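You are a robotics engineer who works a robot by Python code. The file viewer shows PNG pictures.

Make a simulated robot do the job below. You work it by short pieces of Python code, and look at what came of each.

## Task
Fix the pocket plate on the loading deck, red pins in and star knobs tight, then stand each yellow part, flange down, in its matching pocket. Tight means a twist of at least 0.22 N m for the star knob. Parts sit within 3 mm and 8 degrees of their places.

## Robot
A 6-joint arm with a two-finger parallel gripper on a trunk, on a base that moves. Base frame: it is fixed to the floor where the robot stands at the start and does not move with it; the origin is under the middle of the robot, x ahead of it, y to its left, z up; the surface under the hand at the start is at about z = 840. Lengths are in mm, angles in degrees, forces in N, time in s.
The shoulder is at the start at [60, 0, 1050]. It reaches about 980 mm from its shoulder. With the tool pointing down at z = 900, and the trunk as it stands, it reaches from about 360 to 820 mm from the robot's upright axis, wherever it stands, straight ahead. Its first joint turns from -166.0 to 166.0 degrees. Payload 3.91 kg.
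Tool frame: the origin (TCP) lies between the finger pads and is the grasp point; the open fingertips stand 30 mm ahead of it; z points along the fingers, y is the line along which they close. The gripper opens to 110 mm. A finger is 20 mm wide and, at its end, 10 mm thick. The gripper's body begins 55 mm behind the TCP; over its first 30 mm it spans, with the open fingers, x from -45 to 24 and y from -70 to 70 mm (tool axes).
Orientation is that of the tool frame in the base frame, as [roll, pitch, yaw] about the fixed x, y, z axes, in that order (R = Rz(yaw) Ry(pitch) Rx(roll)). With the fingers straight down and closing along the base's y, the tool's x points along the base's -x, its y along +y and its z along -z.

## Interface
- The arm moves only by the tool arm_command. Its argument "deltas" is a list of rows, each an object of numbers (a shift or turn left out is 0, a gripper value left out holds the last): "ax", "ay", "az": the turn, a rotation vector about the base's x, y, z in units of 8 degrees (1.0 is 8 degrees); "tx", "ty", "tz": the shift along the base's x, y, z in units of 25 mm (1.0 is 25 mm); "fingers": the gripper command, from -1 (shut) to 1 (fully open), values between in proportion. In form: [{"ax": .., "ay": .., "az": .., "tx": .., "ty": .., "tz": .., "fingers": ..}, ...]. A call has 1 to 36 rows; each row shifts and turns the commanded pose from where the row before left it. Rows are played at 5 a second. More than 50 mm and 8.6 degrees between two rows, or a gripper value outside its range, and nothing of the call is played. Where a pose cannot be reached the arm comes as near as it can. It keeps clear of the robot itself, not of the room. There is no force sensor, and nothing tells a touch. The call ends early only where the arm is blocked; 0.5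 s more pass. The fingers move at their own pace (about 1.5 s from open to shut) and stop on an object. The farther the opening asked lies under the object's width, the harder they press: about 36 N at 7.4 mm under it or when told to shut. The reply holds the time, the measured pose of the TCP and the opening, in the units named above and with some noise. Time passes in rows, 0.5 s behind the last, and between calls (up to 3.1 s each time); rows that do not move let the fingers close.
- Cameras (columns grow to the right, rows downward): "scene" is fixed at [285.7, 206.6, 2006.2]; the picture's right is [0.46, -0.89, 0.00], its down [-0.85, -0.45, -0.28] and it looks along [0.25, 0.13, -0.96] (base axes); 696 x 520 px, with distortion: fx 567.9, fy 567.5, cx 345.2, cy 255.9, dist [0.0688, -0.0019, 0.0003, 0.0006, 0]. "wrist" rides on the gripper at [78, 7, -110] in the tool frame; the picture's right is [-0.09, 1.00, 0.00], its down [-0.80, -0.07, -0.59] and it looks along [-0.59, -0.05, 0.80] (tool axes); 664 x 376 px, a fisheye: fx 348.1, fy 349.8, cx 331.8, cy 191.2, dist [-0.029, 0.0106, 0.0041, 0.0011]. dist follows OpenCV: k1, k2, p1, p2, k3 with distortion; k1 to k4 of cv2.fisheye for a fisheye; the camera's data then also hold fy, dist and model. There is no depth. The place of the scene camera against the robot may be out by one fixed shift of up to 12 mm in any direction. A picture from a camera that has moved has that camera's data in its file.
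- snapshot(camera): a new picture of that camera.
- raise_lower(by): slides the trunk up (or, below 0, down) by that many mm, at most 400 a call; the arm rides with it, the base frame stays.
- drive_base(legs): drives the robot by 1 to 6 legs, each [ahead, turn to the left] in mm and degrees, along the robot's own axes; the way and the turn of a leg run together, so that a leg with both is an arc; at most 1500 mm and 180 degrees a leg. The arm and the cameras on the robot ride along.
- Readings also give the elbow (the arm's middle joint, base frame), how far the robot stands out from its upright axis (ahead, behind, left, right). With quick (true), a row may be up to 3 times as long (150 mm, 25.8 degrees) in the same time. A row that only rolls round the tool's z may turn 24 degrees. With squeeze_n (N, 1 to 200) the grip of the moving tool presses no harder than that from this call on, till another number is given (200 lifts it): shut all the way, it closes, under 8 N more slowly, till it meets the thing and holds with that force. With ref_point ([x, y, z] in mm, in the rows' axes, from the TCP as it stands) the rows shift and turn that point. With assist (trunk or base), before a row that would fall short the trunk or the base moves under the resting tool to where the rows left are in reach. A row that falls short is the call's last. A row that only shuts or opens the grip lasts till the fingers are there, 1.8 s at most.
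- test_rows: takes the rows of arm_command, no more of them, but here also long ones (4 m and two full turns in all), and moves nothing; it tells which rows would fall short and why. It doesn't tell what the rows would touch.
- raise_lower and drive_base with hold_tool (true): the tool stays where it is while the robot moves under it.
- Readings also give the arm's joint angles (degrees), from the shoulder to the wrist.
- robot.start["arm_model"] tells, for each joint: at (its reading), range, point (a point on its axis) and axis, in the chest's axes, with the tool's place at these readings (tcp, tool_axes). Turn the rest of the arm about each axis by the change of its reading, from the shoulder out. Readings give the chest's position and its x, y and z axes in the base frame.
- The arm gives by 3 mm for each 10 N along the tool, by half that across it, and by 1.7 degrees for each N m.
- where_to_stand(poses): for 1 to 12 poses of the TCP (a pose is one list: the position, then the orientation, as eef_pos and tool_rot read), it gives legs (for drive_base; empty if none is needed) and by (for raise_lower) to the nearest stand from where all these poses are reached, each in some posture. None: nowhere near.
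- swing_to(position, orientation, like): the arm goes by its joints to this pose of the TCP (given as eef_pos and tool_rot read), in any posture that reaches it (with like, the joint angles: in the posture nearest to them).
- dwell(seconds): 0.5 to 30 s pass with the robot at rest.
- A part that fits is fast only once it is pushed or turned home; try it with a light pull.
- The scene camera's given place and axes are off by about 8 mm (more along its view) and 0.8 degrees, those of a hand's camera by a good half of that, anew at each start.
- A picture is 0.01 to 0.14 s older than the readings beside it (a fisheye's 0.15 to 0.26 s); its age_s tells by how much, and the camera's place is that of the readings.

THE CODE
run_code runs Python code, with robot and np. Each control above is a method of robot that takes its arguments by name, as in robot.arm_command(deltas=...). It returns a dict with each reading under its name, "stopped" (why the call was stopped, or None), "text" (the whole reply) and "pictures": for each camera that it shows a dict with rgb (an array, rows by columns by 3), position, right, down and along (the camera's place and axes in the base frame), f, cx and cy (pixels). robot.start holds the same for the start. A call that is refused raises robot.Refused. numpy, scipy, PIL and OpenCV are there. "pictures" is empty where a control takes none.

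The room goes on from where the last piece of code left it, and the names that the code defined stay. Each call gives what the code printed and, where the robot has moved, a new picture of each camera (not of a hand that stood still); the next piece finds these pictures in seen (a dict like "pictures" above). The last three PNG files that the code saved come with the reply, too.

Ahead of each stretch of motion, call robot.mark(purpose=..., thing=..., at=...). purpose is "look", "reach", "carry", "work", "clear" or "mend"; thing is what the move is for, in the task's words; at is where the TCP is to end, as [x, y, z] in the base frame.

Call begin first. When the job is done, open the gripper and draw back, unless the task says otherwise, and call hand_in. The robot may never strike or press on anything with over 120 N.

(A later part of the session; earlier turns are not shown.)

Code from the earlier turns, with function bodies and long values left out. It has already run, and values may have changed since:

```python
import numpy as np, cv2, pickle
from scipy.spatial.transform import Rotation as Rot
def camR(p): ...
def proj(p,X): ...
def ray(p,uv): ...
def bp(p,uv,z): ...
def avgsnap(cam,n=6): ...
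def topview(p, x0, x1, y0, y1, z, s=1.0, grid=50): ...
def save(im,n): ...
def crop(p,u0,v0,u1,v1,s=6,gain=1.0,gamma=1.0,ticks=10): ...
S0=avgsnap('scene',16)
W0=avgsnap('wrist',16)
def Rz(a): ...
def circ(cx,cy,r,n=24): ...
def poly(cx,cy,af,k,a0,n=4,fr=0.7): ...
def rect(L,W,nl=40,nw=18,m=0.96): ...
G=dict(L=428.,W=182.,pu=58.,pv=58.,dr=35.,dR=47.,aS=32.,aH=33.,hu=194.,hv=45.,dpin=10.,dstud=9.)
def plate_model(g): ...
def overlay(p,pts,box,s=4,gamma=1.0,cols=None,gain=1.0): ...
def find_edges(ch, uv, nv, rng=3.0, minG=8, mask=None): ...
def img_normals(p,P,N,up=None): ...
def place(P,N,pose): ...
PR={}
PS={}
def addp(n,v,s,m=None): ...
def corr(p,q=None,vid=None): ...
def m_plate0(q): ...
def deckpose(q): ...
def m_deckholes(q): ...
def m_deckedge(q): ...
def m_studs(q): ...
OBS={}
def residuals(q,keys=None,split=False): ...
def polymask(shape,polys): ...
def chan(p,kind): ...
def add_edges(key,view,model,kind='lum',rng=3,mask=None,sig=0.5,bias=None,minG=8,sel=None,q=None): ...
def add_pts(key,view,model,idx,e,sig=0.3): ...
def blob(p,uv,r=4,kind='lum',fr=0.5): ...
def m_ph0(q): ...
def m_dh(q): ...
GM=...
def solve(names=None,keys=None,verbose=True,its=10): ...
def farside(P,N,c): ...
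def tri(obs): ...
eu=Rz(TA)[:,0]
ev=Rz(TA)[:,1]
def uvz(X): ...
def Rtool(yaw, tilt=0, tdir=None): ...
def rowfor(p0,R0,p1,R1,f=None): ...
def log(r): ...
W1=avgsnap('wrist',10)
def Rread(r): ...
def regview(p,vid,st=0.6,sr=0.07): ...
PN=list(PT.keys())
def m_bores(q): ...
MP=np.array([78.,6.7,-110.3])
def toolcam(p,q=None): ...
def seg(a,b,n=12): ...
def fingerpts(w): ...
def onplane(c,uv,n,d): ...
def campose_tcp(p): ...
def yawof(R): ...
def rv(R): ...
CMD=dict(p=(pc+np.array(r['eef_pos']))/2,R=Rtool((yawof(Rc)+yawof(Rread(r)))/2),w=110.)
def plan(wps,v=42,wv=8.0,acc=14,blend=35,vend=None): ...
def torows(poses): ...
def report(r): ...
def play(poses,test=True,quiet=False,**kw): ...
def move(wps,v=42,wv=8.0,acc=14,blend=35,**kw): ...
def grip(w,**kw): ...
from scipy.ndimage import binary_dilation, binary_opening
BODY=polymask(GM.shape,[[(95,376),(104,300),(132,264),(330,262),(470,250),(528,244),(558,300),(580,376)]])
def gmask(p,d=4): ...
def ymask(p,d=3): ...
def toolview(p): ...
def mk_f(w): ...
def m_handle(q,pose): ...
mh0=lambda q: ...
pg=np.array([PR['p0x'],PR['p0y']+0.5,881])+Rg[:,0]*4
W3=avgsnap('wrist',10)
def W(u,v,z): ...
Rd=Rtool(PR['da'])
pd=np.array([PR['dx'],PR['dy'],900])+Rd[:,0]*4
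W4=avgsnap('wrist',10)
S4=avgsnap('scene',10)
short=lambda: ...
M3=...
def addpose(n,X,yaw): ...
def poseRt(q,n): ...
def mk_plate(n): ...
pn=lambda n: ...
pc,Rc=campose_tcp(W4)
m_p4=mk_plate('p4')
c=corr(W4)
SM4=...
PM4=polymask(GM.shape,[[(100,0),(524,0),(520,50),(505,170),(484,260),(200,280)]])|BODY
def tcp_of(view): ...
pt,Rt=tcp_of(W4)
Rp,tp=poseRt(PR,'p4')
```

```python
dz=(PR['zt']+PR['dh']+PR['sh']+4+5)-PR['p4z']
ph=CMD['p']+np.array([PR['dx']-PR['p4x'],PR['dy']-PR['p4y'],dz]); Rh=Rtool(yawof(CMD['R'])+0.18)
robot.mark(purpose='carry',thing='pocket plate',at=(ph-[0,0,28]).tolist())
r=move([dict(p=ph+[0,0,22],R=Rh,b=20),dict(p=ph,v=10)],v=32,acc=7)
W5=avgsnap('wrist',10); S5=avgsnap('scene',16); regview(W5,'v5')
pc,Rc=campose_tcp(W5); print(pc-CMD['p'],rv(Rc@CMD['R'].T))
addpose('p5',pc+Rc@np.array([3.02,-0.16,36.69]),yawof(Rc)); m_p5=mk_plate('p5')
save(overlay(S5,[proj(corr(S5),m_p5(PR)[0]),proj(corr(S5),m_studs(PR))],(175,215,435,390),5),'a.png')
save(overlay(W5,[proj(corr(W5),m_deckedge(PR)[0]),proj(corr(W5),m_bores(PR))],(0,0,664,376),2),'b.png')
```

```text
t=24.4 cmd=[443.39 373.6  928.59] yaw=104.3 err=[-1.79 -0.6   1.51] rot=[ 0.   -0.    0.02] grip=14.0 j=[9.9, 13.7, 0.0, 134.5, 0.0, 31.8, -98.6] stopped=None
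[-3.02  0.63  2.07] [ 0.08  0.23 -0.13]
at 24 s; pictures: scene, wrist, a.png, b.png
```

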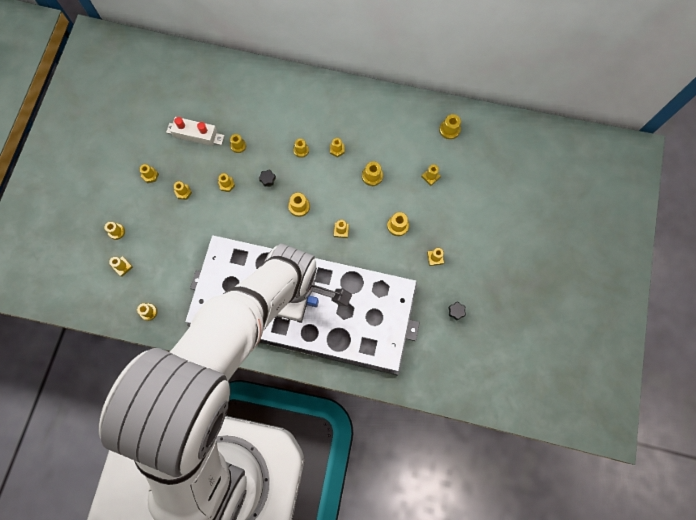

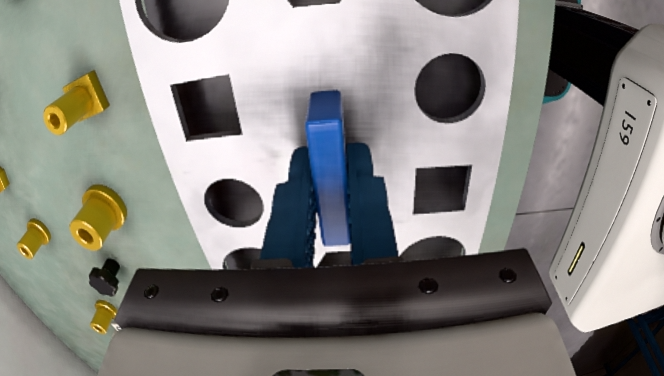

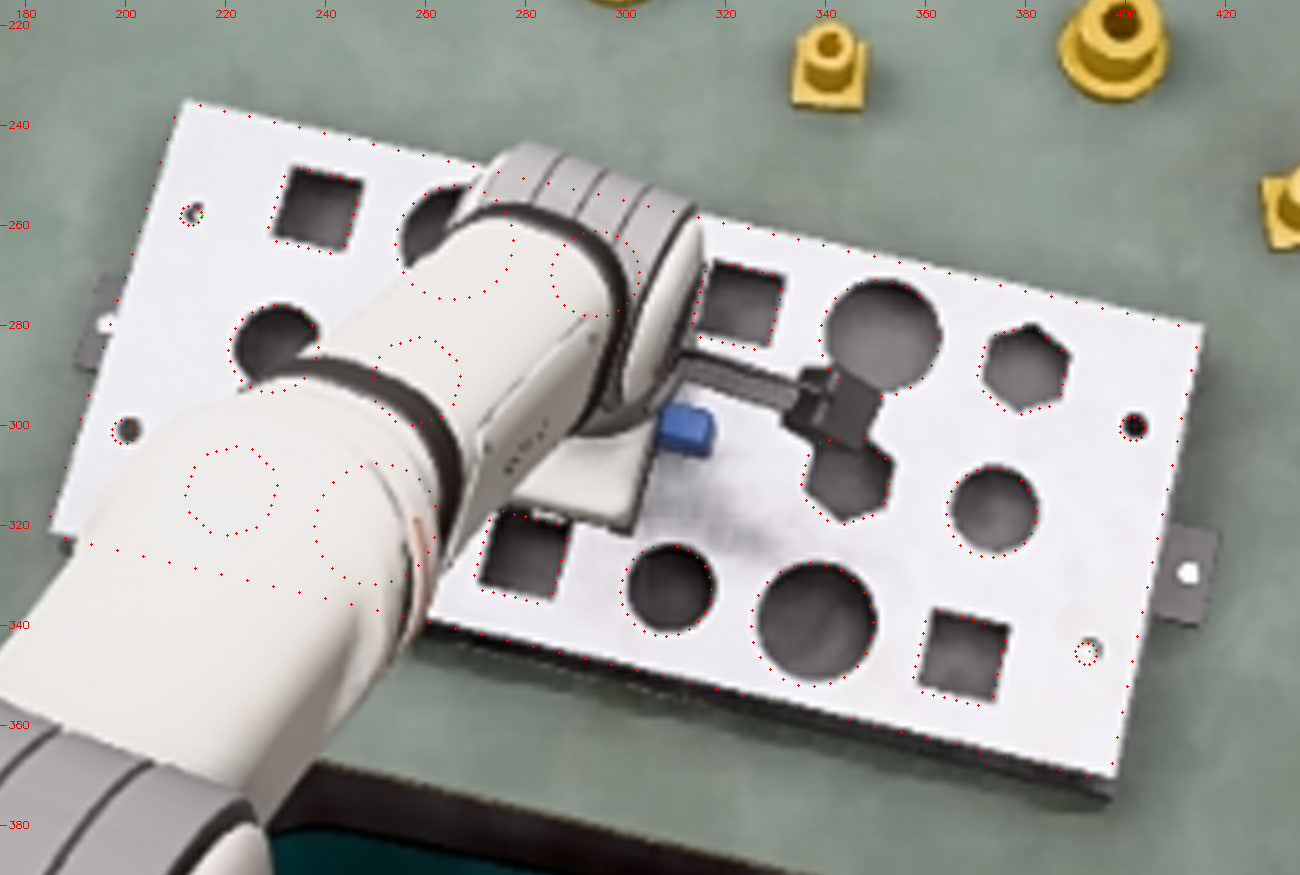

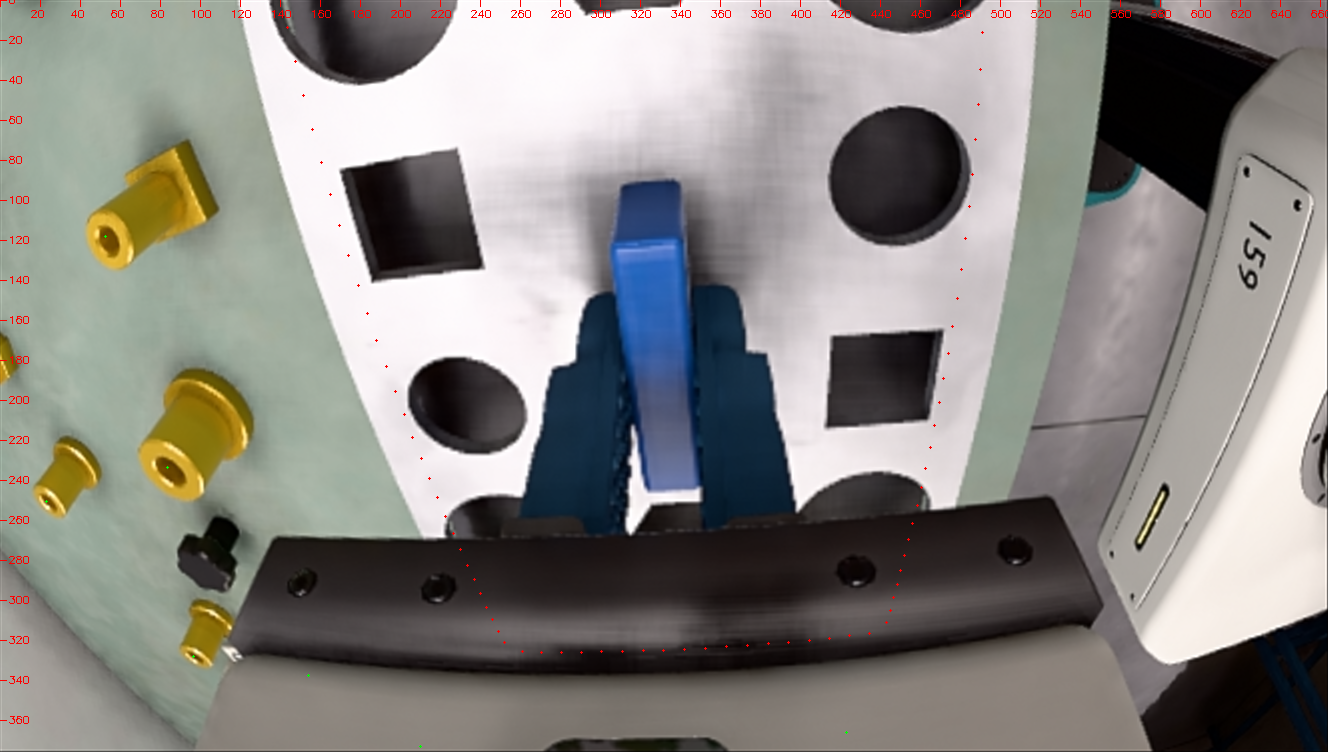

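```python
SM5=polymask(S5['rgb'].shape,[[(170,360),(195,308),(220,292),(236,285),(262,258),(272,244),(285,240),(318,254),(318,275),(316,285),(345,286),(354,294),(351,308),(330,304),(320,309),(307,308),(304,325),(274,322),(263,342),(240,375)],
   [(209,253),(218,253),(218,262),(209,262)],[(388,340),(397,340),(397,350),(388,350)]])
add_pts('w5b',W5,m_bores,[PN.index(k) for k in('S2','R1','r4','r3')],[blob(W5,(53.7,120),9,'dark'),blob(W5,(85,235.5),11,'dark'),blob(W5,(23.7,251),3.5,'dark'),blob(W5,(97.3,328.3),2.5,'dark')],0.7)
for it in range(2):
    add_edges('s5p',S5,m_p5,mask=SM5,bias='s_b',rng=2.5); add_edges('w5p',W5,m_p5,mask=M3,bias='w_b',rng=3,minG=12)
    solve(pn('p5')+['v5_'+a+b for a in 'tr' for b in 'xyz'],['s5p','w5p','w5b'],verbose=it==1)
solve(verbose=pn('p5')+['dx','dy','da','dh','zt','sh','th','w_tx','w_ty','w_tz']+['v5_'+a+b for a in 'tr' for b in 'xyz'],its=3)
def holes_vs_studs(n):
    R,t=poseRt(PR,n); H=np.array([[PR['hu'],-PR['hv'],-5],[-PR['hu'],PR['hv'],-5]])@R.T+t
    print('hole bottom - stud top',H-m_studs(PR)); return H-m_studs(PR)
d=holes_vs_studs('p5')
pt,Rt=tcp_of(W5);Rp,tp=poseRt(PR,'p5');print('tcp',pt,rv(Rt@CMD['R'].T),'cmd',CMD['p'],'plate in tool',Rt.T@(tp-pt))
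save(np.hstack([crop(S5,205,250,223,266,30,ticks=2),crop(S5,384,337,402,353,30,ticks=2)]),'a.png')
```

```text
p5x=442.90(0.09)  p5y=370.40(0.09)  p5z=893.45(0.34)  p5a=104.24(0.03)  p5rx=0.16(0.09)  p5ry=-0.08(0.08)  v5_tx=1.66(0.19)  v5_ty=-0.83(0.18)  v5_tz=-0.37(0.36)  v5_rx=-0.06(0.06)  v5_ry=-0.09(0.06)  v5_rz=0.07(0.04)
{'w5b': (8, 0.56), 's5p': (340, 0.16), 'w5p': (168, 0.19)}
p5x=442.17(0.41)  p5y=370.33(0.39)  p5z=893.82(0.87)  p5a=104.27(0.08)  p5rx=0.17(0.10)  p5ry=-0.11(0.09)  dx=443.62(0.42)  dy=370.46(0.40)  da=104.10(0.08)  dh=20.63(0.76)  zt=839.16(1.03)  sh=24.35(0.49)  th=4.94(0.67)  w_tx=1.22(0.24)  w_ty=-7.61(0.51)  w_tz=-6.97(0.67)  v5_tx=0.93(0.42)  v5_ty=-0.48(0.41)  v5_tz=-0.25(0.44)  v5_rx=-0.04(0.06)  v5_ry=-0.05(0.06)  v5_rz=0.06(0.04)
{'s0dh': (4, 0.05), 'w0dh': (2, 0.05), 's0st': (4, 0.14), 'w0st': (2, 0.04), 's0p': (548, 0.13), 'w0p': (514, 0.19), 's0de2': (40, 0.16), 'w0de': (30, 0.13), 'w0de2': (16, 0.19), 's0b': (32, 0.05), 'w0b': (14, 0.07), 'w1b': (26, 0.14), 'w1dh': (2, 0.07), 'w1st': (2, 0.18), 'w1p': (529, 0.13), 'w1de': (46, 0.5), 'w2p': (188, 0.19), 'w2b': (4, 0.15), 'f1': (8, 0.49), 'w4dh': (2, 0.13), 'w4st': (2, 0.23), 'w4b': (4, 0.11), 'w4p': (168, 0.18), 's4p': (358, 0.14), 'w4de': (23, 0.09), 'w4de2': (9, 0.14), 'w4h': (16, 0.19), 'w5b': (8, 0.34), 's5p': (340, 0.14), 'w5p': (168, 0.19)}
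hole bottom - stud top [[-2.07 -0.14  4.89]
 [-0.87 -0.12  4.45]]
tcp [441.31 373.66 930.35] [ 0.04  0.19 -0.07] cmd [443.39 373.6  928.59] plate in tool [ 3.5  -0.12 36.53]
at 24 s; pictures: a.png
```

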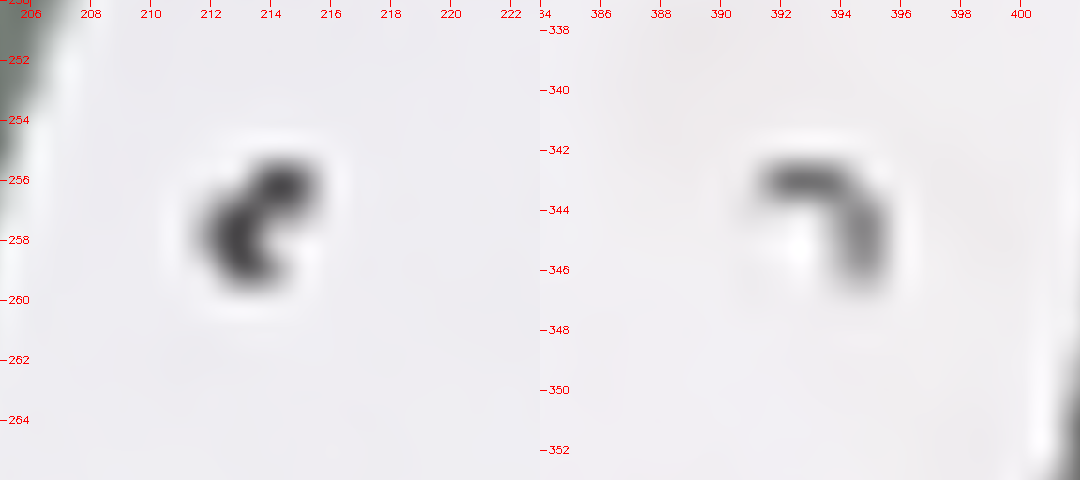

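```python
r=move([dict(p=CMD['p']+[1.45,0.13,-2.5],R=Rtool(yawof(CMD['R'])-0.17))],v=3,acc=4)
def hover_fit(n,vid,prev):
    Wv=avgsnap('wrist',8); Sv=avgsnap('scene',12); regview(Wv,vid)
    pc,Rc=campose_tcp(Wv); print(pc-CMD['p'],rv(Rc@CMD['R'].T))
    addpose(n,pc+Rc@np.array([3.2,-0.15,36.6]),yawof(Rc)); m=mk_plate(n)
    c=corr(Wv); uv=proj(c,m_bores(PR)); ks=('S2','R1','r4','r3')
    add_pts(vid+'b',Wv,m_bores,[PN.index(k) for k in ks],[blob(Wv,uv[PN.index(k)],rr,'dark') for k,rr in zip(ks,(9,11,3.5,2.5))],0.7)
    for it in range(2):
        add_edges(vid+'sp',Sv,m,mask=binary_dilation(SM5,iterations=3),bias='s_b',rng=2.5); add_edges(vid+'wp',Wv,m,mask=M3,bias='w_b',rng=4,minG=12)
        solve(pn(n)+[vid+'_'+a+b for a in 'tr' for b in 'xyz'],[vid+'sp',vid+'wp',vid+'b'],verbose=it==1)
    holes_vs_studs(n)
    pt,Rt=tcp_of(Wv);Rp,tp=poseRt(PR,n);print('tcp-cmd',pt-CMD['p'],'plate in tool',Rt.T@(tp-pt),rv(Rp.T@Rt@np.diag([-1,1,-1])))
    for k in('sp','wp','b'): del OBS[vid+k]
    return Wv,Sv
W6,S6=hover_fit('p6','v6','p5')
save(np.hstack([crop(S6,205,250,223,266,30,ticks=2),crop(S6,384,337,402,353,30,ticks=2)]),'a.png')
```

```text
t=25.1 cmd=[444.84 373.73 926.09] yaw=104.1 err=[-1.04 -0.13  1.51] rot=[-0.02  0.1   0.19] grip=14.0 j=[9.9, 14.3, 0.0, 134.2, 0.0, 31.5, -98.6] stopped=None
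[-1.67 -0.41 -0.68] [-0.02  0.14  0.1 ]
p6x=443.99(0.10)  p6y=371.05(0.09)  p6z=890.22(0.34)  p6a=104.28(0.03)  p6rx=0.07(0.09)  p6ry=-0.10(0.08)  v6_tx=-0.15(0.19)  v6_ty=0.91(0.18)  v6_tz=1.23(0.36)  v6_rx=0.07(0.06)  v6_ry=-0.04(0.06)  v6_rz=0.02(0.04)
{'v6b': (8, 0.53), 'v6sp': (310, 0.14), 'v6wp': (168, 0.18)}
hole bottom - stud top [[-0.25  0.58  1.37]
 [ 0.99  0.61  0.78]]
tcp-cmd [-1.77  0.64  0.64] plate in tool [ 3.5  -0.13 36.5 ] [ 0.02  0.02 -0.05]
at 25 s; pictures: scene, wrist, a.png
```

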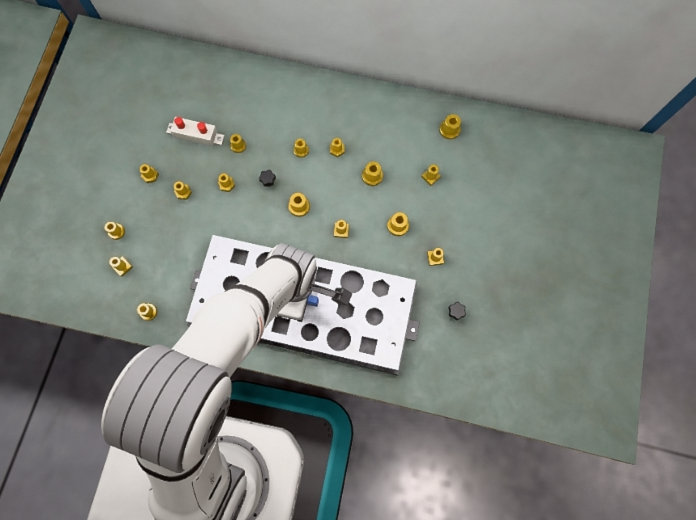

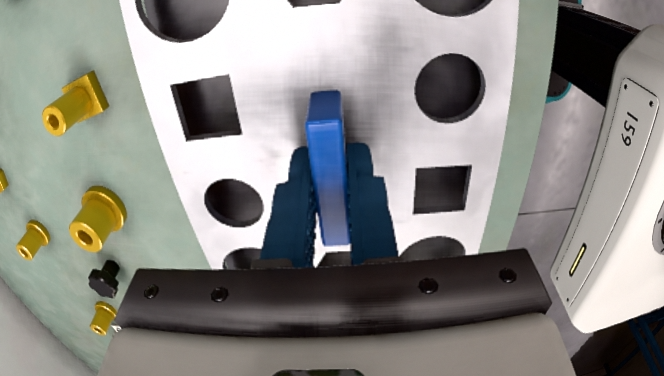

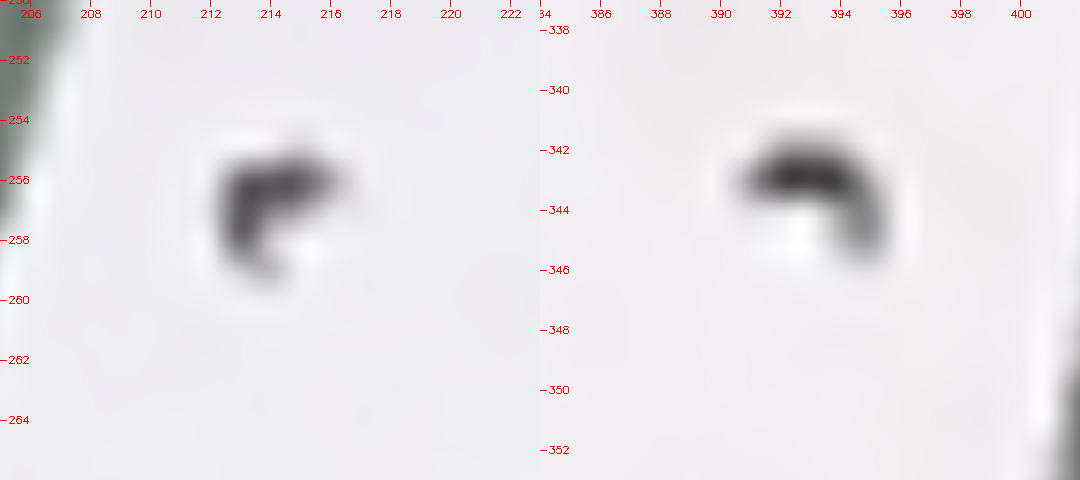

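```python
p1=CMD['p']+[-0.35,-0.5,0]; R1=Rtool(yawof(CMD['R'])-0.22)
r=play([(p1,R1,0.),(p1-[0,0,.7],R1,0.),(p1-[0,0,2],R1,0.),(p1-[0,0,4],R1,0.),(p1-[0,0,6],R1,0.),(p1-[0,0,8],R1,0.)])
W7,S7=hover_fit('p7','v7','p6')
save(np.hstack([crop(S7,205,250,223,266,30,ticks=2),crop(S7,384,337,402,353,30,ticks=2)]),'a.png')
```

```text
t=26.6 cmd=[444.49 373.23 918.09] yaw=103.9 err=[-0.09 -1.33  1.11] rot=[0.17 0.15 0.01] grip=14.0 j=[10.1, 15.4, 0.0, 134.5, 0.4, 30.1, -98.8] stopped=None
[-0.63 -0.87  1.22] [0.13 0.14 0.11]
p7x=443.98(0.10)  p7y=370.09(0.09)  p7z=882.96(0.35)  p7a=104.04(0.03)  p7rx=0.02(0.09)  p7ry=-0.28(0.08)  v7_tx=-0.84(0.19)  v7_ty=0.85(0.18)  v7_tz=0.13(0.37)  v7_rx=0.05(0.06)  v7_ry=-0.01(0.06)  v7_rz=-0.05(0.04)
{'v7b': (8, 0.57), 'v7sp': (303, 0.14), 'v7wp': (168, 0.2)}
hole bottom - stud top [[ 0.54 -0.35 -5.26]
 [ 0.16 -0.35 -7.11]]
tcp-cmd [-1.39  0.08  1.41] plate in tool [ 3.47 -0.12 36.52] [ 0.06  0.07 -0.08]
at 27 s; pictures: scene, wrist, a.png
```

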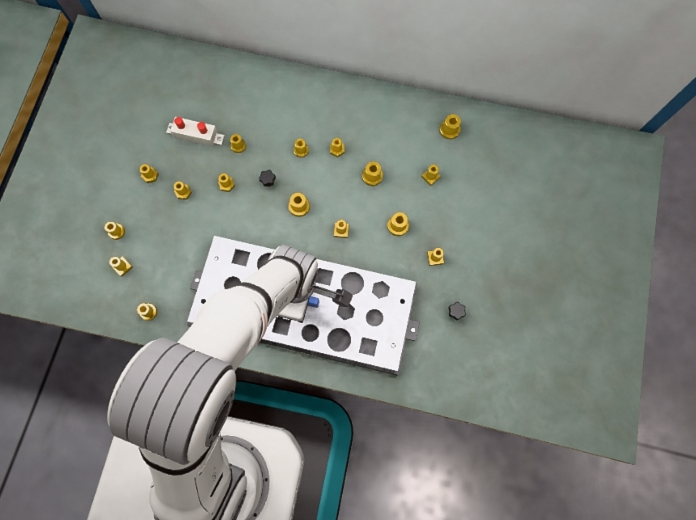

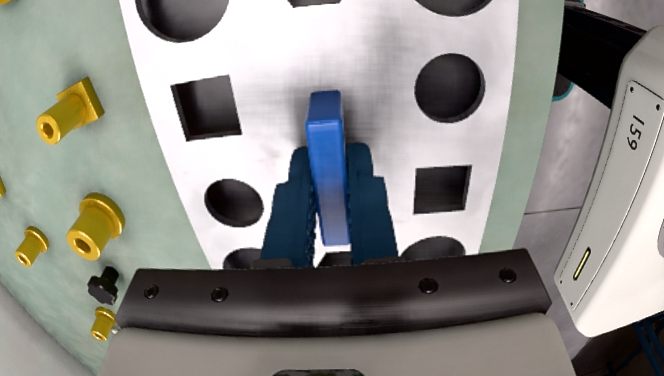

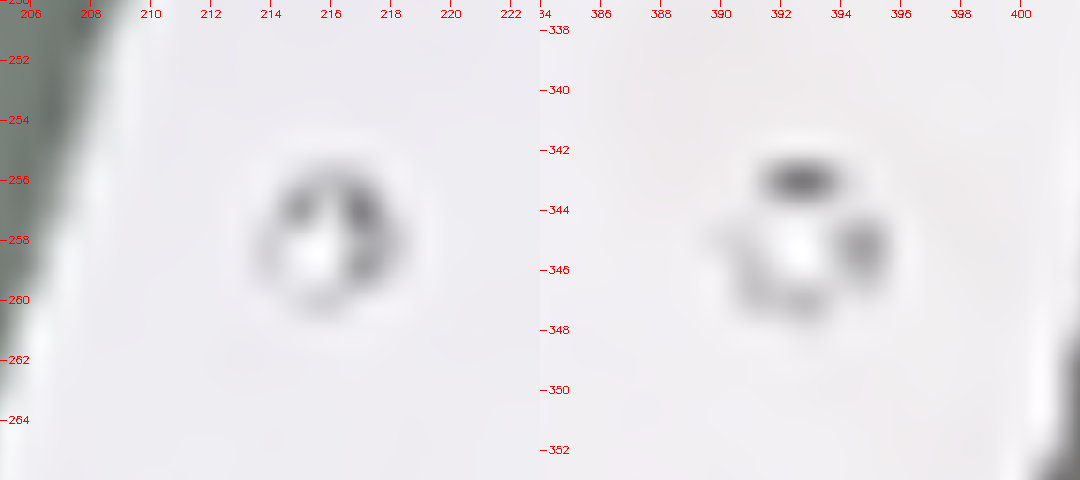

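```python
r=move([dict(p=CMD['p']+[-0.5,0.35,-19.2])],v=5,acc=3)
W8,S8=hover_fit('p8','v8','p7')
print('deck top',PR['zt']+PR['dh'])
```

```text
t=27.8 cmd=[443.99 373.58 898.89] yaw=103.9 err=[-0.19 -0.08  3.31] rot=[-0.02  0.1  -0.09] grip=14.0 j=[9.9, 17.8, 0.0, 135.1, -0.2, 27.1, -98.0] stopped=None
[-0.44  0.37  2.92] [-0.14  0.03 -0.02]
p8x=443.41(0.10)  p8y=370.42(0.09)  p8z=866.20(0.35)  p8a=103.92(0.03)  p8rx=0.02(0.09)  p8ry=0.01(0.08)  v8_tx=-1.17(0.19)  v8_ty=-0.27(0.18)  v8_tz=0.88(0.36)  v8_rx=0.06(0.06)  v8_ry=0.01(0.06)  v8_rz=-0.07(0.04)
{'v8b': (8, 0.57), 'v8sp': (294, 0.12), 'v8wp': (168, 0.18)}
hole bottom - stud top [[  0.39  -0.04 -23.01]
 [ -0.81  -0.05 -22.89]]
tcp-cmd [-1.53  0.23  3.89] plate in tool [ 3.48 -0.14 36.59] [ 0.03  0.06 -0.12]
deck top 859.7953392845831
at 28 s; pictures: scene, wrist
```

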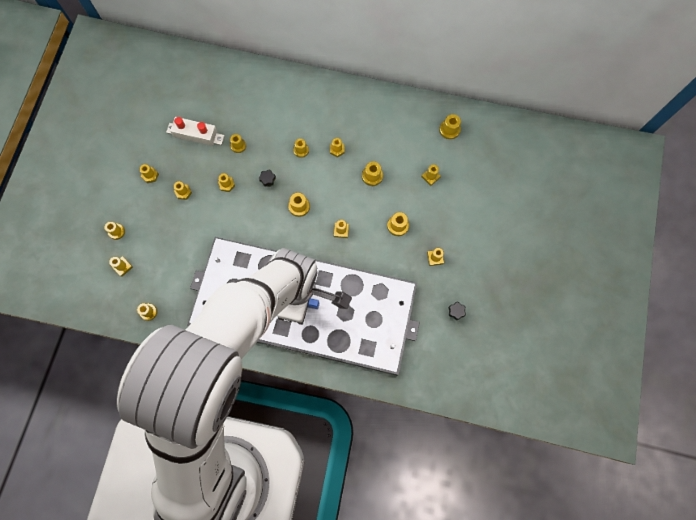

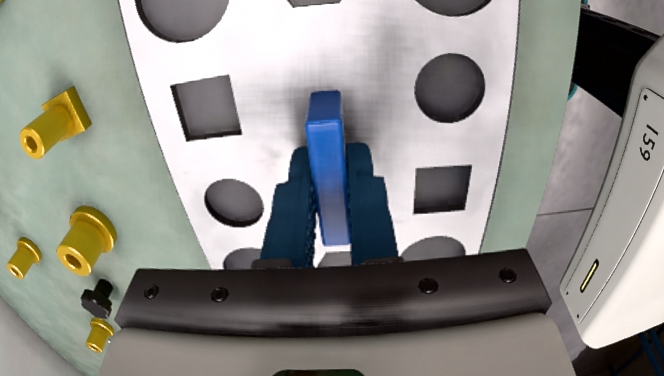

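```python
cs=corr(S0); c1=corr(W1)
save(np.hstack([crop(W1,505,175,570,225,10,ticks=5),crop(S0,160,105,225,155,10,ticks=5)]),'a.png')
print('pinB',tri([(cs,(201,124.7)),(c1,(528,209))])); print('pinA',tri([(cs,(177.8,119.7)),(c1,(552,207.3))]))
print('block top corner',tri([(cs,(170.7,130.5)),(c1,(556.5,190))]))
print('knob1',tri([(cs,(456.7,310)),(corr(W0),(458,106.5)),(c1,(113.5,68.5))]))
print('knob2',tri([(cs,(267,176.5)),(corr(W5),(102,283.5))]))
save(np.hstack([crop(W5,80,250,130,305,10,gamma=.5,ticks=5),crop(W8,72,270,122,325,10,gamma=.5,ticks=5)]),'b.png')
```

```text
pinB (array([681.93, 745.76, 885.13]), [array([-0.2,  0.1]), array([-0.1,  0.1])])
pinA (array([668.8 , 794.37, 886.61]), [array([-0.1,  0. ]), array([-0.,  0.])])
block top corner (array([647.92, 807.74, 861.63]), [array([-0.1,  0.1]), array([-0.,  0.])])
knob1 (array([570.29,  89.24, 869.11]), [array([0.3, 0.1]), array([ 0.2, -0.2]), array([0.1, 0.1])])
knob2 (array([648.03, 568.65, 866.92]), [array([-0.3,  0.2]), array([-0.1, -0. ])])
at 28 s; pictures: a.png, b.png
```

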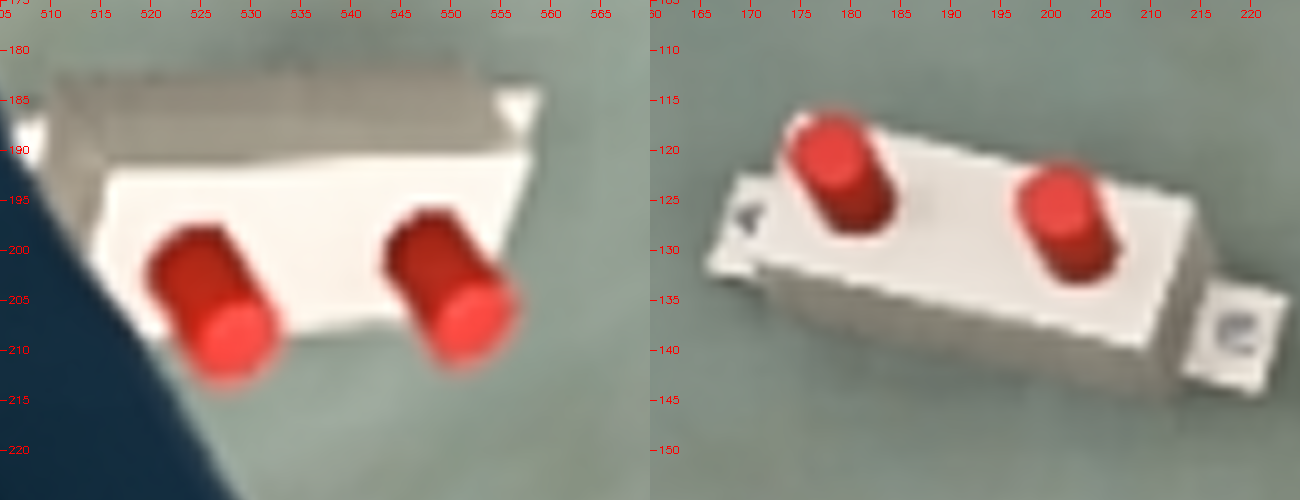

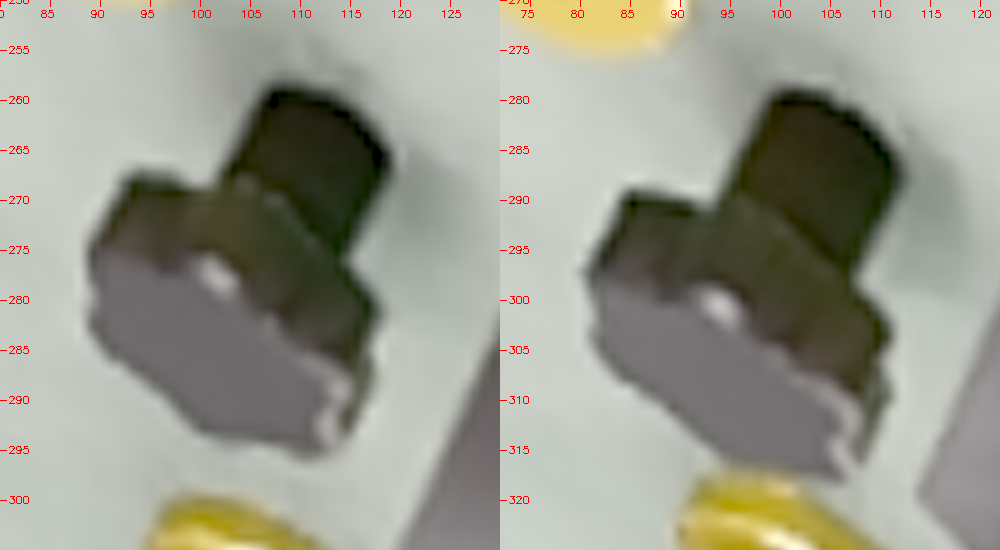

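```python
robot.mark(purpose='clear',thing='pocket plate',at=(CMD['p']+[0,0,60]).tolist())
p=CMD['p'].copy()
r=play([(p+[0,0,1.5],CMD['R'],0.),(p+[0,0,1.5],CMD['R'],36.)],test=False)
pinA=np.array([668.8,794.4,886]); pinB=np.array([681.9,745.8,886])
robot.mark(purpose='reach',thing='red pin',at=[668.8,794.4,896])
r=move([dict(p=p+[0,0,75],b=25,v=30),dict(p=pinA+[-10,-20,95],R=Rtool(30),b=30),dict(p=pinA+[0,0,55],R=Rtool(32),v=25)])
W9=avgsnap('wrist',8); S9=avgsnap('scene',12); regview(W9,'v9')
c=corr(W9)
save(overlay(W9,[proj(c,m_bores(PR)),proj(c,np.array([pinA,pinB]))],(0,0,664,376),2),'a.png')
```

```text
t=28.7 cmd=[443.99 373.58 900.39] yaw=103.9 err=[0.91 0.32 0.91] rot=[-0.02  0.1  -0.09] grip=35.7 j=[9.9, 17.9, 0.0, 135.1, -0.2, 26.9, -97.9] stopped=None
t=32.7 cmd=[668.8 794.4 941. ] yaw=32.0 err=[-1.8 -1.1  0.1] rot=[-0.33  0.15 -0.3 ] grip=35.7 j=[-22.6, 62.6, 0.0, 41.7, -0.2, 76.0, 6.4] stopped=None
at 33 s; pictures: scene, wrist, a.png
```

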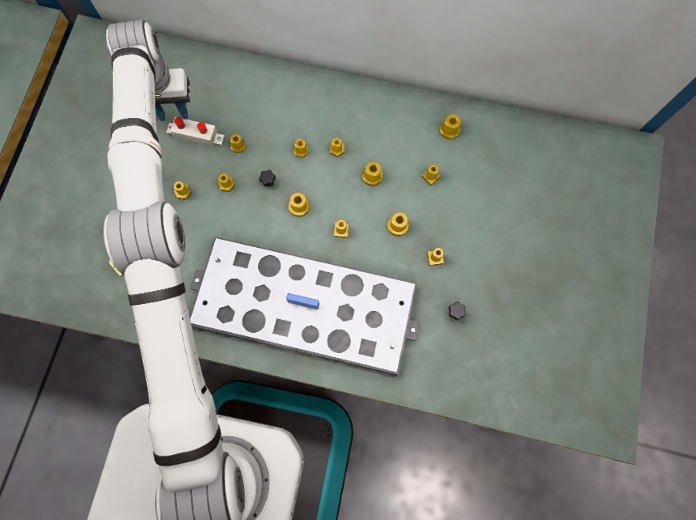

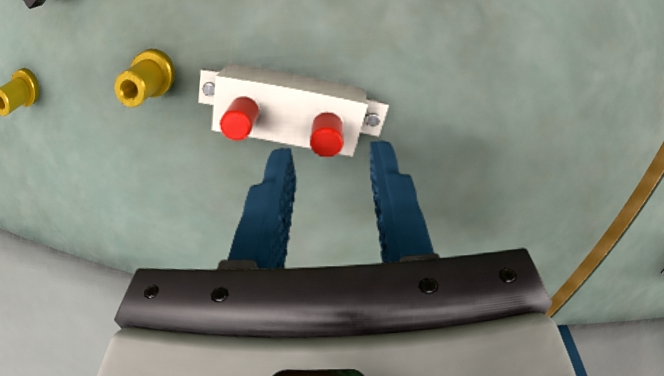

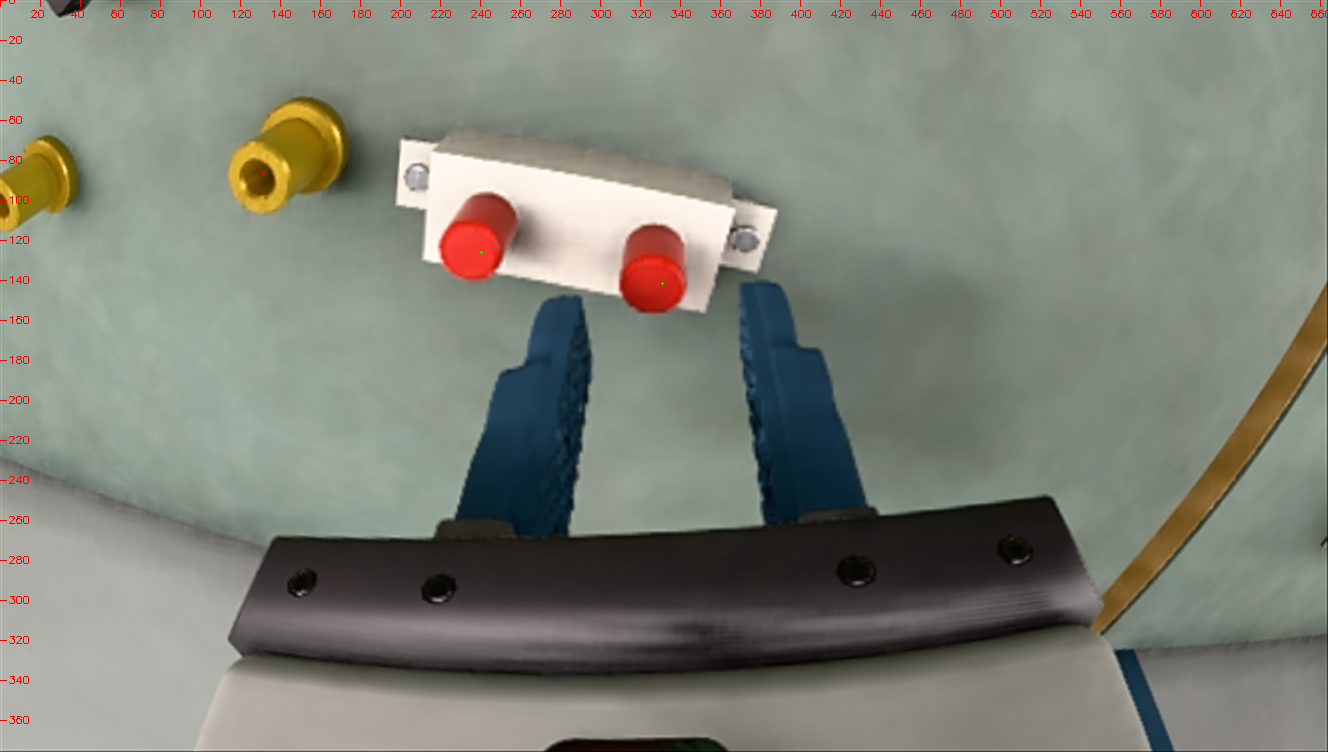

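```python
def add_edges(key,view,model,kind='lum',rng=3,mask=None,sig=0.5,bias=None,minG=8,sel=None,q=None):
    q=q or PR; c=corr(view,q); out=model(q); P,N=out[:2]
    T=out[2] if len(out)>2 else np.cross([0,0,1.],N)
    uv=proj(c,P); t=proj(c,P+0.1*T)-uv; t/=np.linalg.norm(t,axis=1)[:,None]+1e-12
    n=np.stack([-t[:,1],t[:,0]],-1); d=proj(c,P+0.1*N)-uv; n*=np.sign((n*d).sum(1))[:,None]
    ch=chan(view,kind) if isinstance(kind,str) else kind
    e,ok,m=find_edges(ch,uv,n,rng,minG,mask)
    ok&=((P-c['position'])@c['along'])>0
    if sel is not None: ok&=sel(P,N,c)
    OBS[key]=dict(type='edge',view=view,model=model,idx=np.where(ok)[0],e=e[ok],n=n[ok],sig=sig,bias=bias)
def cyl_sil(cam,x,y,r,z0,z1,top=True,bot=True,side=True,n=12,ns=6,sidez=None):
    a0=np.arctan2(cam[1]-y,cam[0]-x); D=np.hypot(cam[1]-y,cam[0]-x); h=np.arccos(min(r/max(D,1e-6),1))
    Ps=[];Ns=[];Ts=[]
    def arc(a,z):
        N=np.stack([np.cos(a),np.sin(a),0*a],-1); Ps.append(np.array([x,y,z])+r*N);Ns.append(N);Ts.append(np.cross([0,0,1.],N))
    if top: arc(a0+np.pi+np.linspace(-1,1,n)*(np.pi-h)*.95,z1)
    if bot: arc(a0+np.linspace(-1,1,n)*h*.95,z0)
    if side:
        za,zb=sidez or (z0,z1)
        for sg in(1,-1):
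            N=np.array([np.cos(a0+sg*h),np.sin(a0+sg*h),0])
            Ps.append(np.array([[x+r*N[0],y+r*N[1],z] for z in np.linspace(za,zb,ns+2)[1:-1]]));Ns.append(np.tile(N,(ns,1)));Ts.append(np.tile([0,0,1.],(ns,1)))
    return np.vstack(Ps),np.vstack(Ns),np.vstack(Ts)
def cat(ms): return tuple(np.vstack([m[i] for m in ms]) for i in range(3))
for n,X in(('A',pinA+[1.2,-2.1,0]),('B',pinB+[1.2,-2.1,0])): addp('pin'+n+'x',X[0],10);addp('pin'+n+'y',X[1],10)
addp('pinr',9,2);addp('pinz1',886,5);addp('pinz0',862,5);addp('c_bw',0,0.4);addp('c_bs',0,0.4)
def mk_pins(view,which='AB'):
    cam=corr(view)['position']
    return lambda q:cat([cyl_sil(cam,q['pin'+n+'x'],q['pin'+n+'y'],q['pinr'],q['pinz0'],q['pinz1']) for n in which])
vn=lambda v:[v+'_'+a+b for a in 'tr' for b in 'xyz']
add_pts('w9b',W9,m_bores,[PN.index('r3')],[blob(W9,(128.5,88.5),12,'dark')],0.6)
pinp=['pinAx','pinAy','pinBx','pinBy','pinr','pinz0','pinz1','c_bw','c_bs']
for it in range(2):
    add_edges('w9pin',W9,mk_pins(W9),'red',rng=4,bias='c_bw'); add_edges('w1pin',W1,mk_pins(W1),'red',bias='c_bw'); add_edges('s0pin',S0,mk_pins(S0),'red',bias='c_bs')
    solve(pinp+vn('v9'),['w9pin','w1pin','s0pin','w9b'],verbose=it==1)
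# seated plate
addp('p1x',443.4,5);addp('p1y',370.4,5);addp('p1a',103.9,2)
def platepose(q): return [q['p1x'],q['p1y'],q['zt']+q['dh']+q['th'],q['p1a']]
def m_plate1(q):
    P,N,I=plate_model(q); return place(P,N,platepose(q))
SM9=polymask(S9['rgb'].shape,[[(100,200),(186,200),(196,330),(215,420),(100,420)],[(211,254),(222,254),(222,265),(211,265)],[(387,340),(397,340),(397,352),(387,352)]])
add_edges('s9p',S9,m_plate1,mask=SM9,bias='s_b',rng=2.5)
def drop(names):
    for n in names: PR.pop(n,None);PS.pop(n,None)
drop(['hh','hl','hw']+vn('v3')+pn('p6')+pn('p7')+pn('p8')+vn('v6')+vn('v7')+vn('v8'))
solve(verbose=pinp+vn('v9')+['p1x','p1y','p1a','dx','dy','da','dh','zt','th','w_tx','w_ty','w_tz','r3x','r3y','hr'],its=3)
pt,Rt=tcp_of(W9); print('tcp-cmd',pt-CMD['p'],rv(Rt@CMD['R'].T))
save(overlay(W9,[proj(corr(W9),mk_pins(W9)(PR)[0])],(190,60,400,190),6),'a.png')
```

```text
pinAx=667.17(0.22)  pinAy=792.33(0.36)  pinBx=679.42(0.23)  pinBy=743.82(0.25)  pinr=8.71(0.08)  pinz0=868.52(0.46)  pinz1=889.62(0.41)  c_bw=-0.12(0.09)  c_bs=-0.42(0.07)  v9_tx=-1.23(0.30)  v9_ty=0.67(0.33)  v9_tz=-0.38(0.43)  v9_rx=0.03(0.06)  v9_ry=0.06(0.06)  v9_rz=0.01(0.07)
{'w9b': (2, 0.4), 'w9pin': (72, 0.27), 'w1pin': (72, 0.19), 's0pin': (72, 0.23)}
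pinAx=668.13(0.62)  pinAy=791.97(0.60)  pinBx=680.33(0.61)  pinBy=743.38(0.52)  pinr=8.73(0.09)  pinz0=868.35(1.00)  pinz1=889.46(0.96)  c_bw=-0.13(0.09)  c_bs=-0.43(0.07)  v9_tx=-0.41(0.51)  v9_ty=0.38(0.47)  v9_tz=-0.22(0.50)  v9_rx=0.02(0.07)  v9_ry=0.02(0.07)  v9_rz=0.00(0.07)  p1x=443.89(0.36)  p1y=370.39(0.38)  p1a=103.83(0.06)  dx=443.98(0.37)  dy=370.40(0.38)  da=104.01(0.06)  dh=21.57(0.54)  zt=838.34(0.93)  th=5.72(0.49)  w_tx=1.30(0.23)  w_ty=-7.78(0.50)  w_tz=-6.92(0.65)  r3x=693.11(0.62)  r3y=669.43(0.57)  hr=35.23(0.80)
{'s0dh': (4, 0.05), 'w0dh': (2, 0.05), 's0st': (4, 0.17), 'w0st': (2, 0.06), 's0p': (548, 0.14), 'w0p': (514, 0.19), 's0de2': (40, 0.15), 'w0de': (30, 0.13), 'w0de2': (16, 0.19), 's0b': (32, 0.06), 'w0b': (14, 0.07), 'w1b': (26, 0.15), 'w1dh': (2, 0.03), 'w1st': (2, 0.13), 'w1p': (529, 0.13), 'w1de': (46, 0.5), 'w2p': (188, 0.19), 'w2b': (4, 0.17), 'f1': (8, 0.44), 'w4dh': (2, 0.13), 'w4st': (2, 0.2), 'w4b': (4, 0.16), 'w4p': (168, 0.18), 's4p': (358, 0.14), 'w4de': (23, 0.08), 'w4de2': (9, 0.14), 'w4h': (16, 0.19), 'w5b': (8, 0.34), 's5p': (340, 0.14), 'w5p': (168, 0.19), 'w9b': (2, 0.21), 'w9pin': (72, 0.27), 'w1pin': (72, 0.16), 's0pin': (72, 0.21), 's9p': (520, 0.12)}
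tcp-cmd [-2.44  0.42  0.61] [-0.23  0.11 -0.31]
at 33 s; pictures: a.png
```

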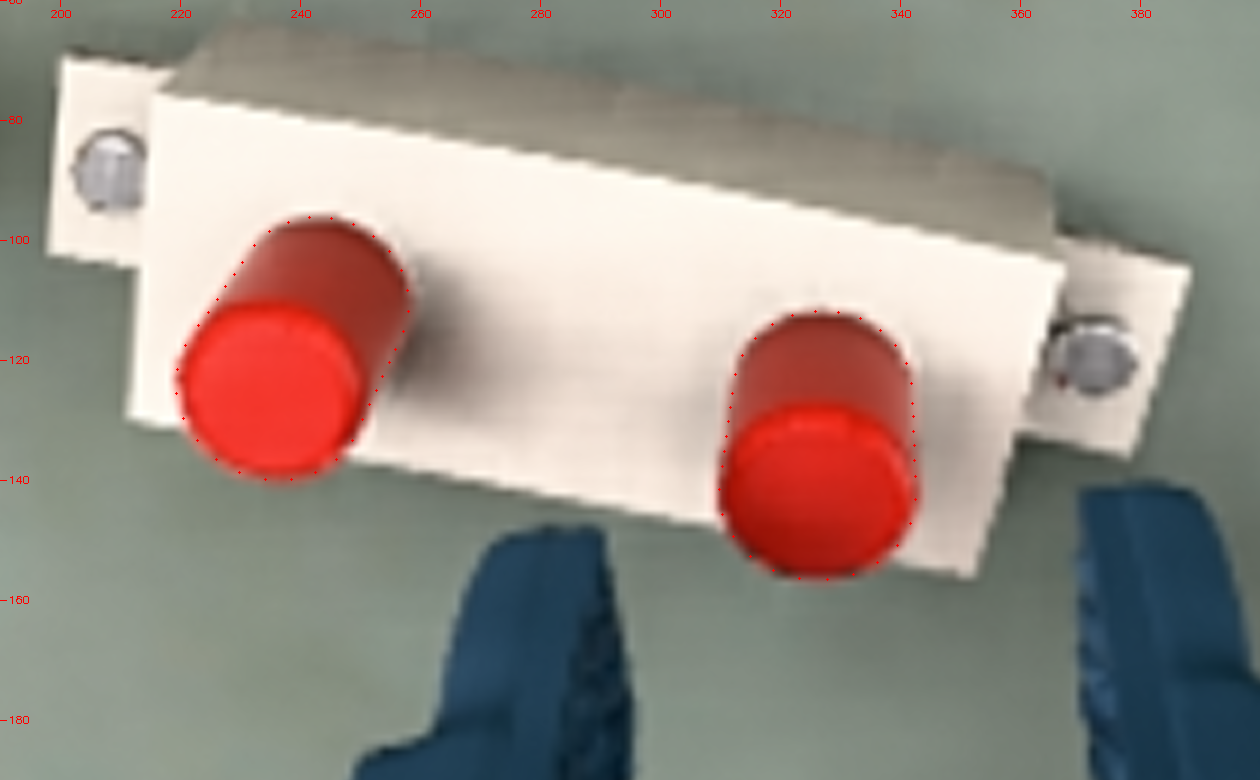

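```python
pt,Rt=tcp_of(W9); off=pt-CMD['p']
g=np.array([PR['pinAx'],PR['pinAy'],901.])-off
robot.mark(purpose='reach',thing='red pin',at=g.tolist())
ps=plan([dict(p=g+[0,0,20],b=10,w=32),dict(p=g,w=27)],v=16,acc=8); ps.append((g,CMD['R'],0.))
r=play(ps)
W10=avgsnap('wrist',6)
save(crop(W10,250,60,410,280,4,ticks=20),'a.png')
```

```text
t=34.4 cmd=[670.57 791.55 900.39] yaw=32.0 err=[-1.77 -0.75  0.61] rot=[-0.33  0.15 -0.3 ] grip=16.3 j=[-22.3, 64.6, 0.0, 43.8, -0.2, 71.8, 6.2] stopped=None
at 34 s; pictures: scene, wrist, a.png
```

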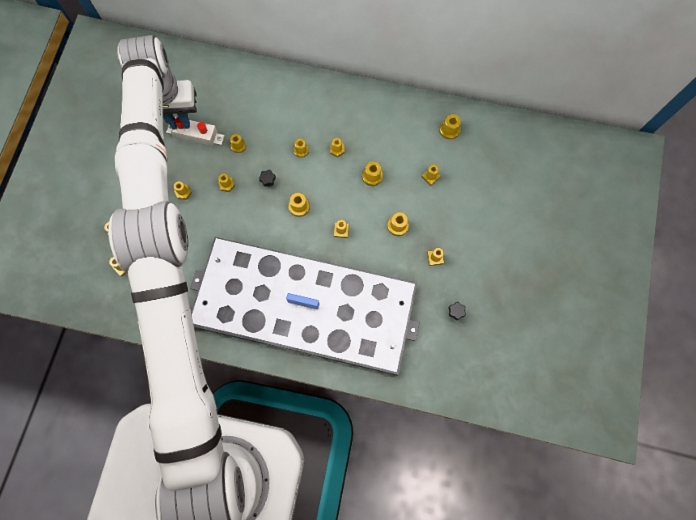

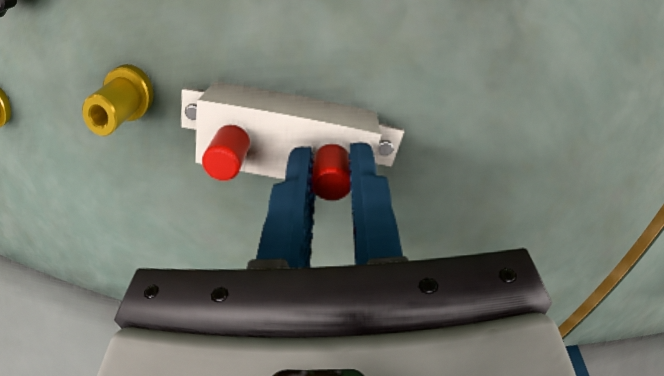

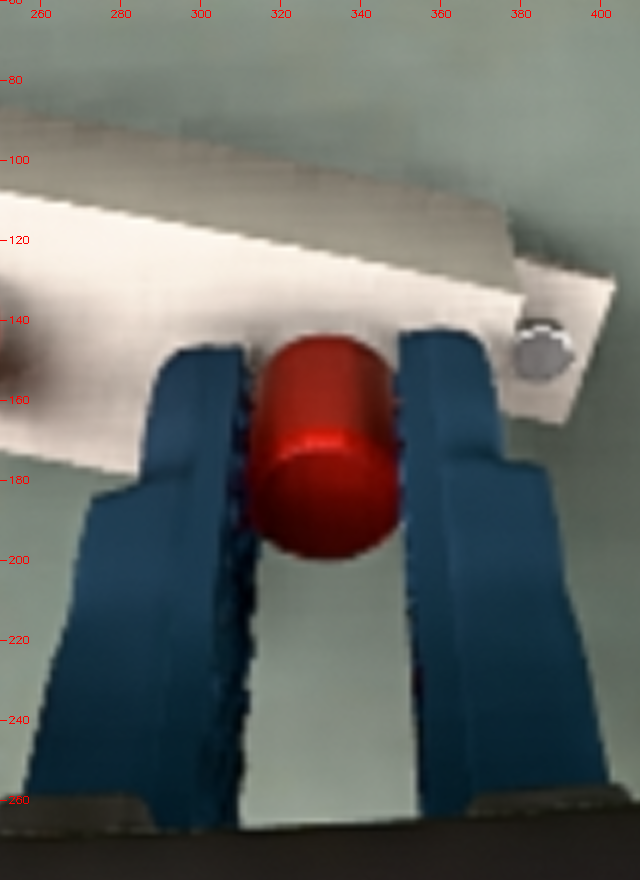

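```python
def plate_pt(a,b,z=0):
    ps=platepose(PR); return Rz(ps[3])@np.array([a,b,z])+np.array(ps[:3])
hL=(plate_pt(192,45)+m_dh(PR)[0])/2; hR=(plate_pt(-192,-45)+m_dh(PR)[1])/2
ztop=platepose(PR)[2]; print(hL,hR,ztop)
tgt=np.array([hL[0]+1.5,hL[1]-.2,ztop+70])
robot.mark(purpose='carry',thing='red pin',at=[hL[0],hL[1],899])
p=CMD['p'].copy()
r=move([dict(p=p+[0,0,32],v=14,b=0),dict(p=p+[0,0,75],v=30,b=25),dict(p=tgt+[0,0,35],b=25),dict(p=tgt,v=20)],acc=12)
W11=avgsnap('wrist',8); S11=avgsnap('scene',6); regview(W11,'v11')
save(overlay(W11,[proj(corr(W11),m_plate1(PR)[0])],(0,0,664,376),2),'a.png')
save(crop(W11,280,70,390,210,7,ticks=10),'b.png')
```

```text
[354.08 545.89 862.77] [533.79 194.89 862.77] 865.6290854859902
t=38.3 cmd=[355.58 545.69 935.63] yaw=32.0 err=[-1.08 -0.79  0.77] rot=[-0.33  0.15 -0.3 ] grip=16.3 j=[-22.0, 10.8, 0.0, 137.1, -0.3, 32.3, 6.1] stopped=None
at 38 s; pictures: scene, wrist, a.png, b.png
```

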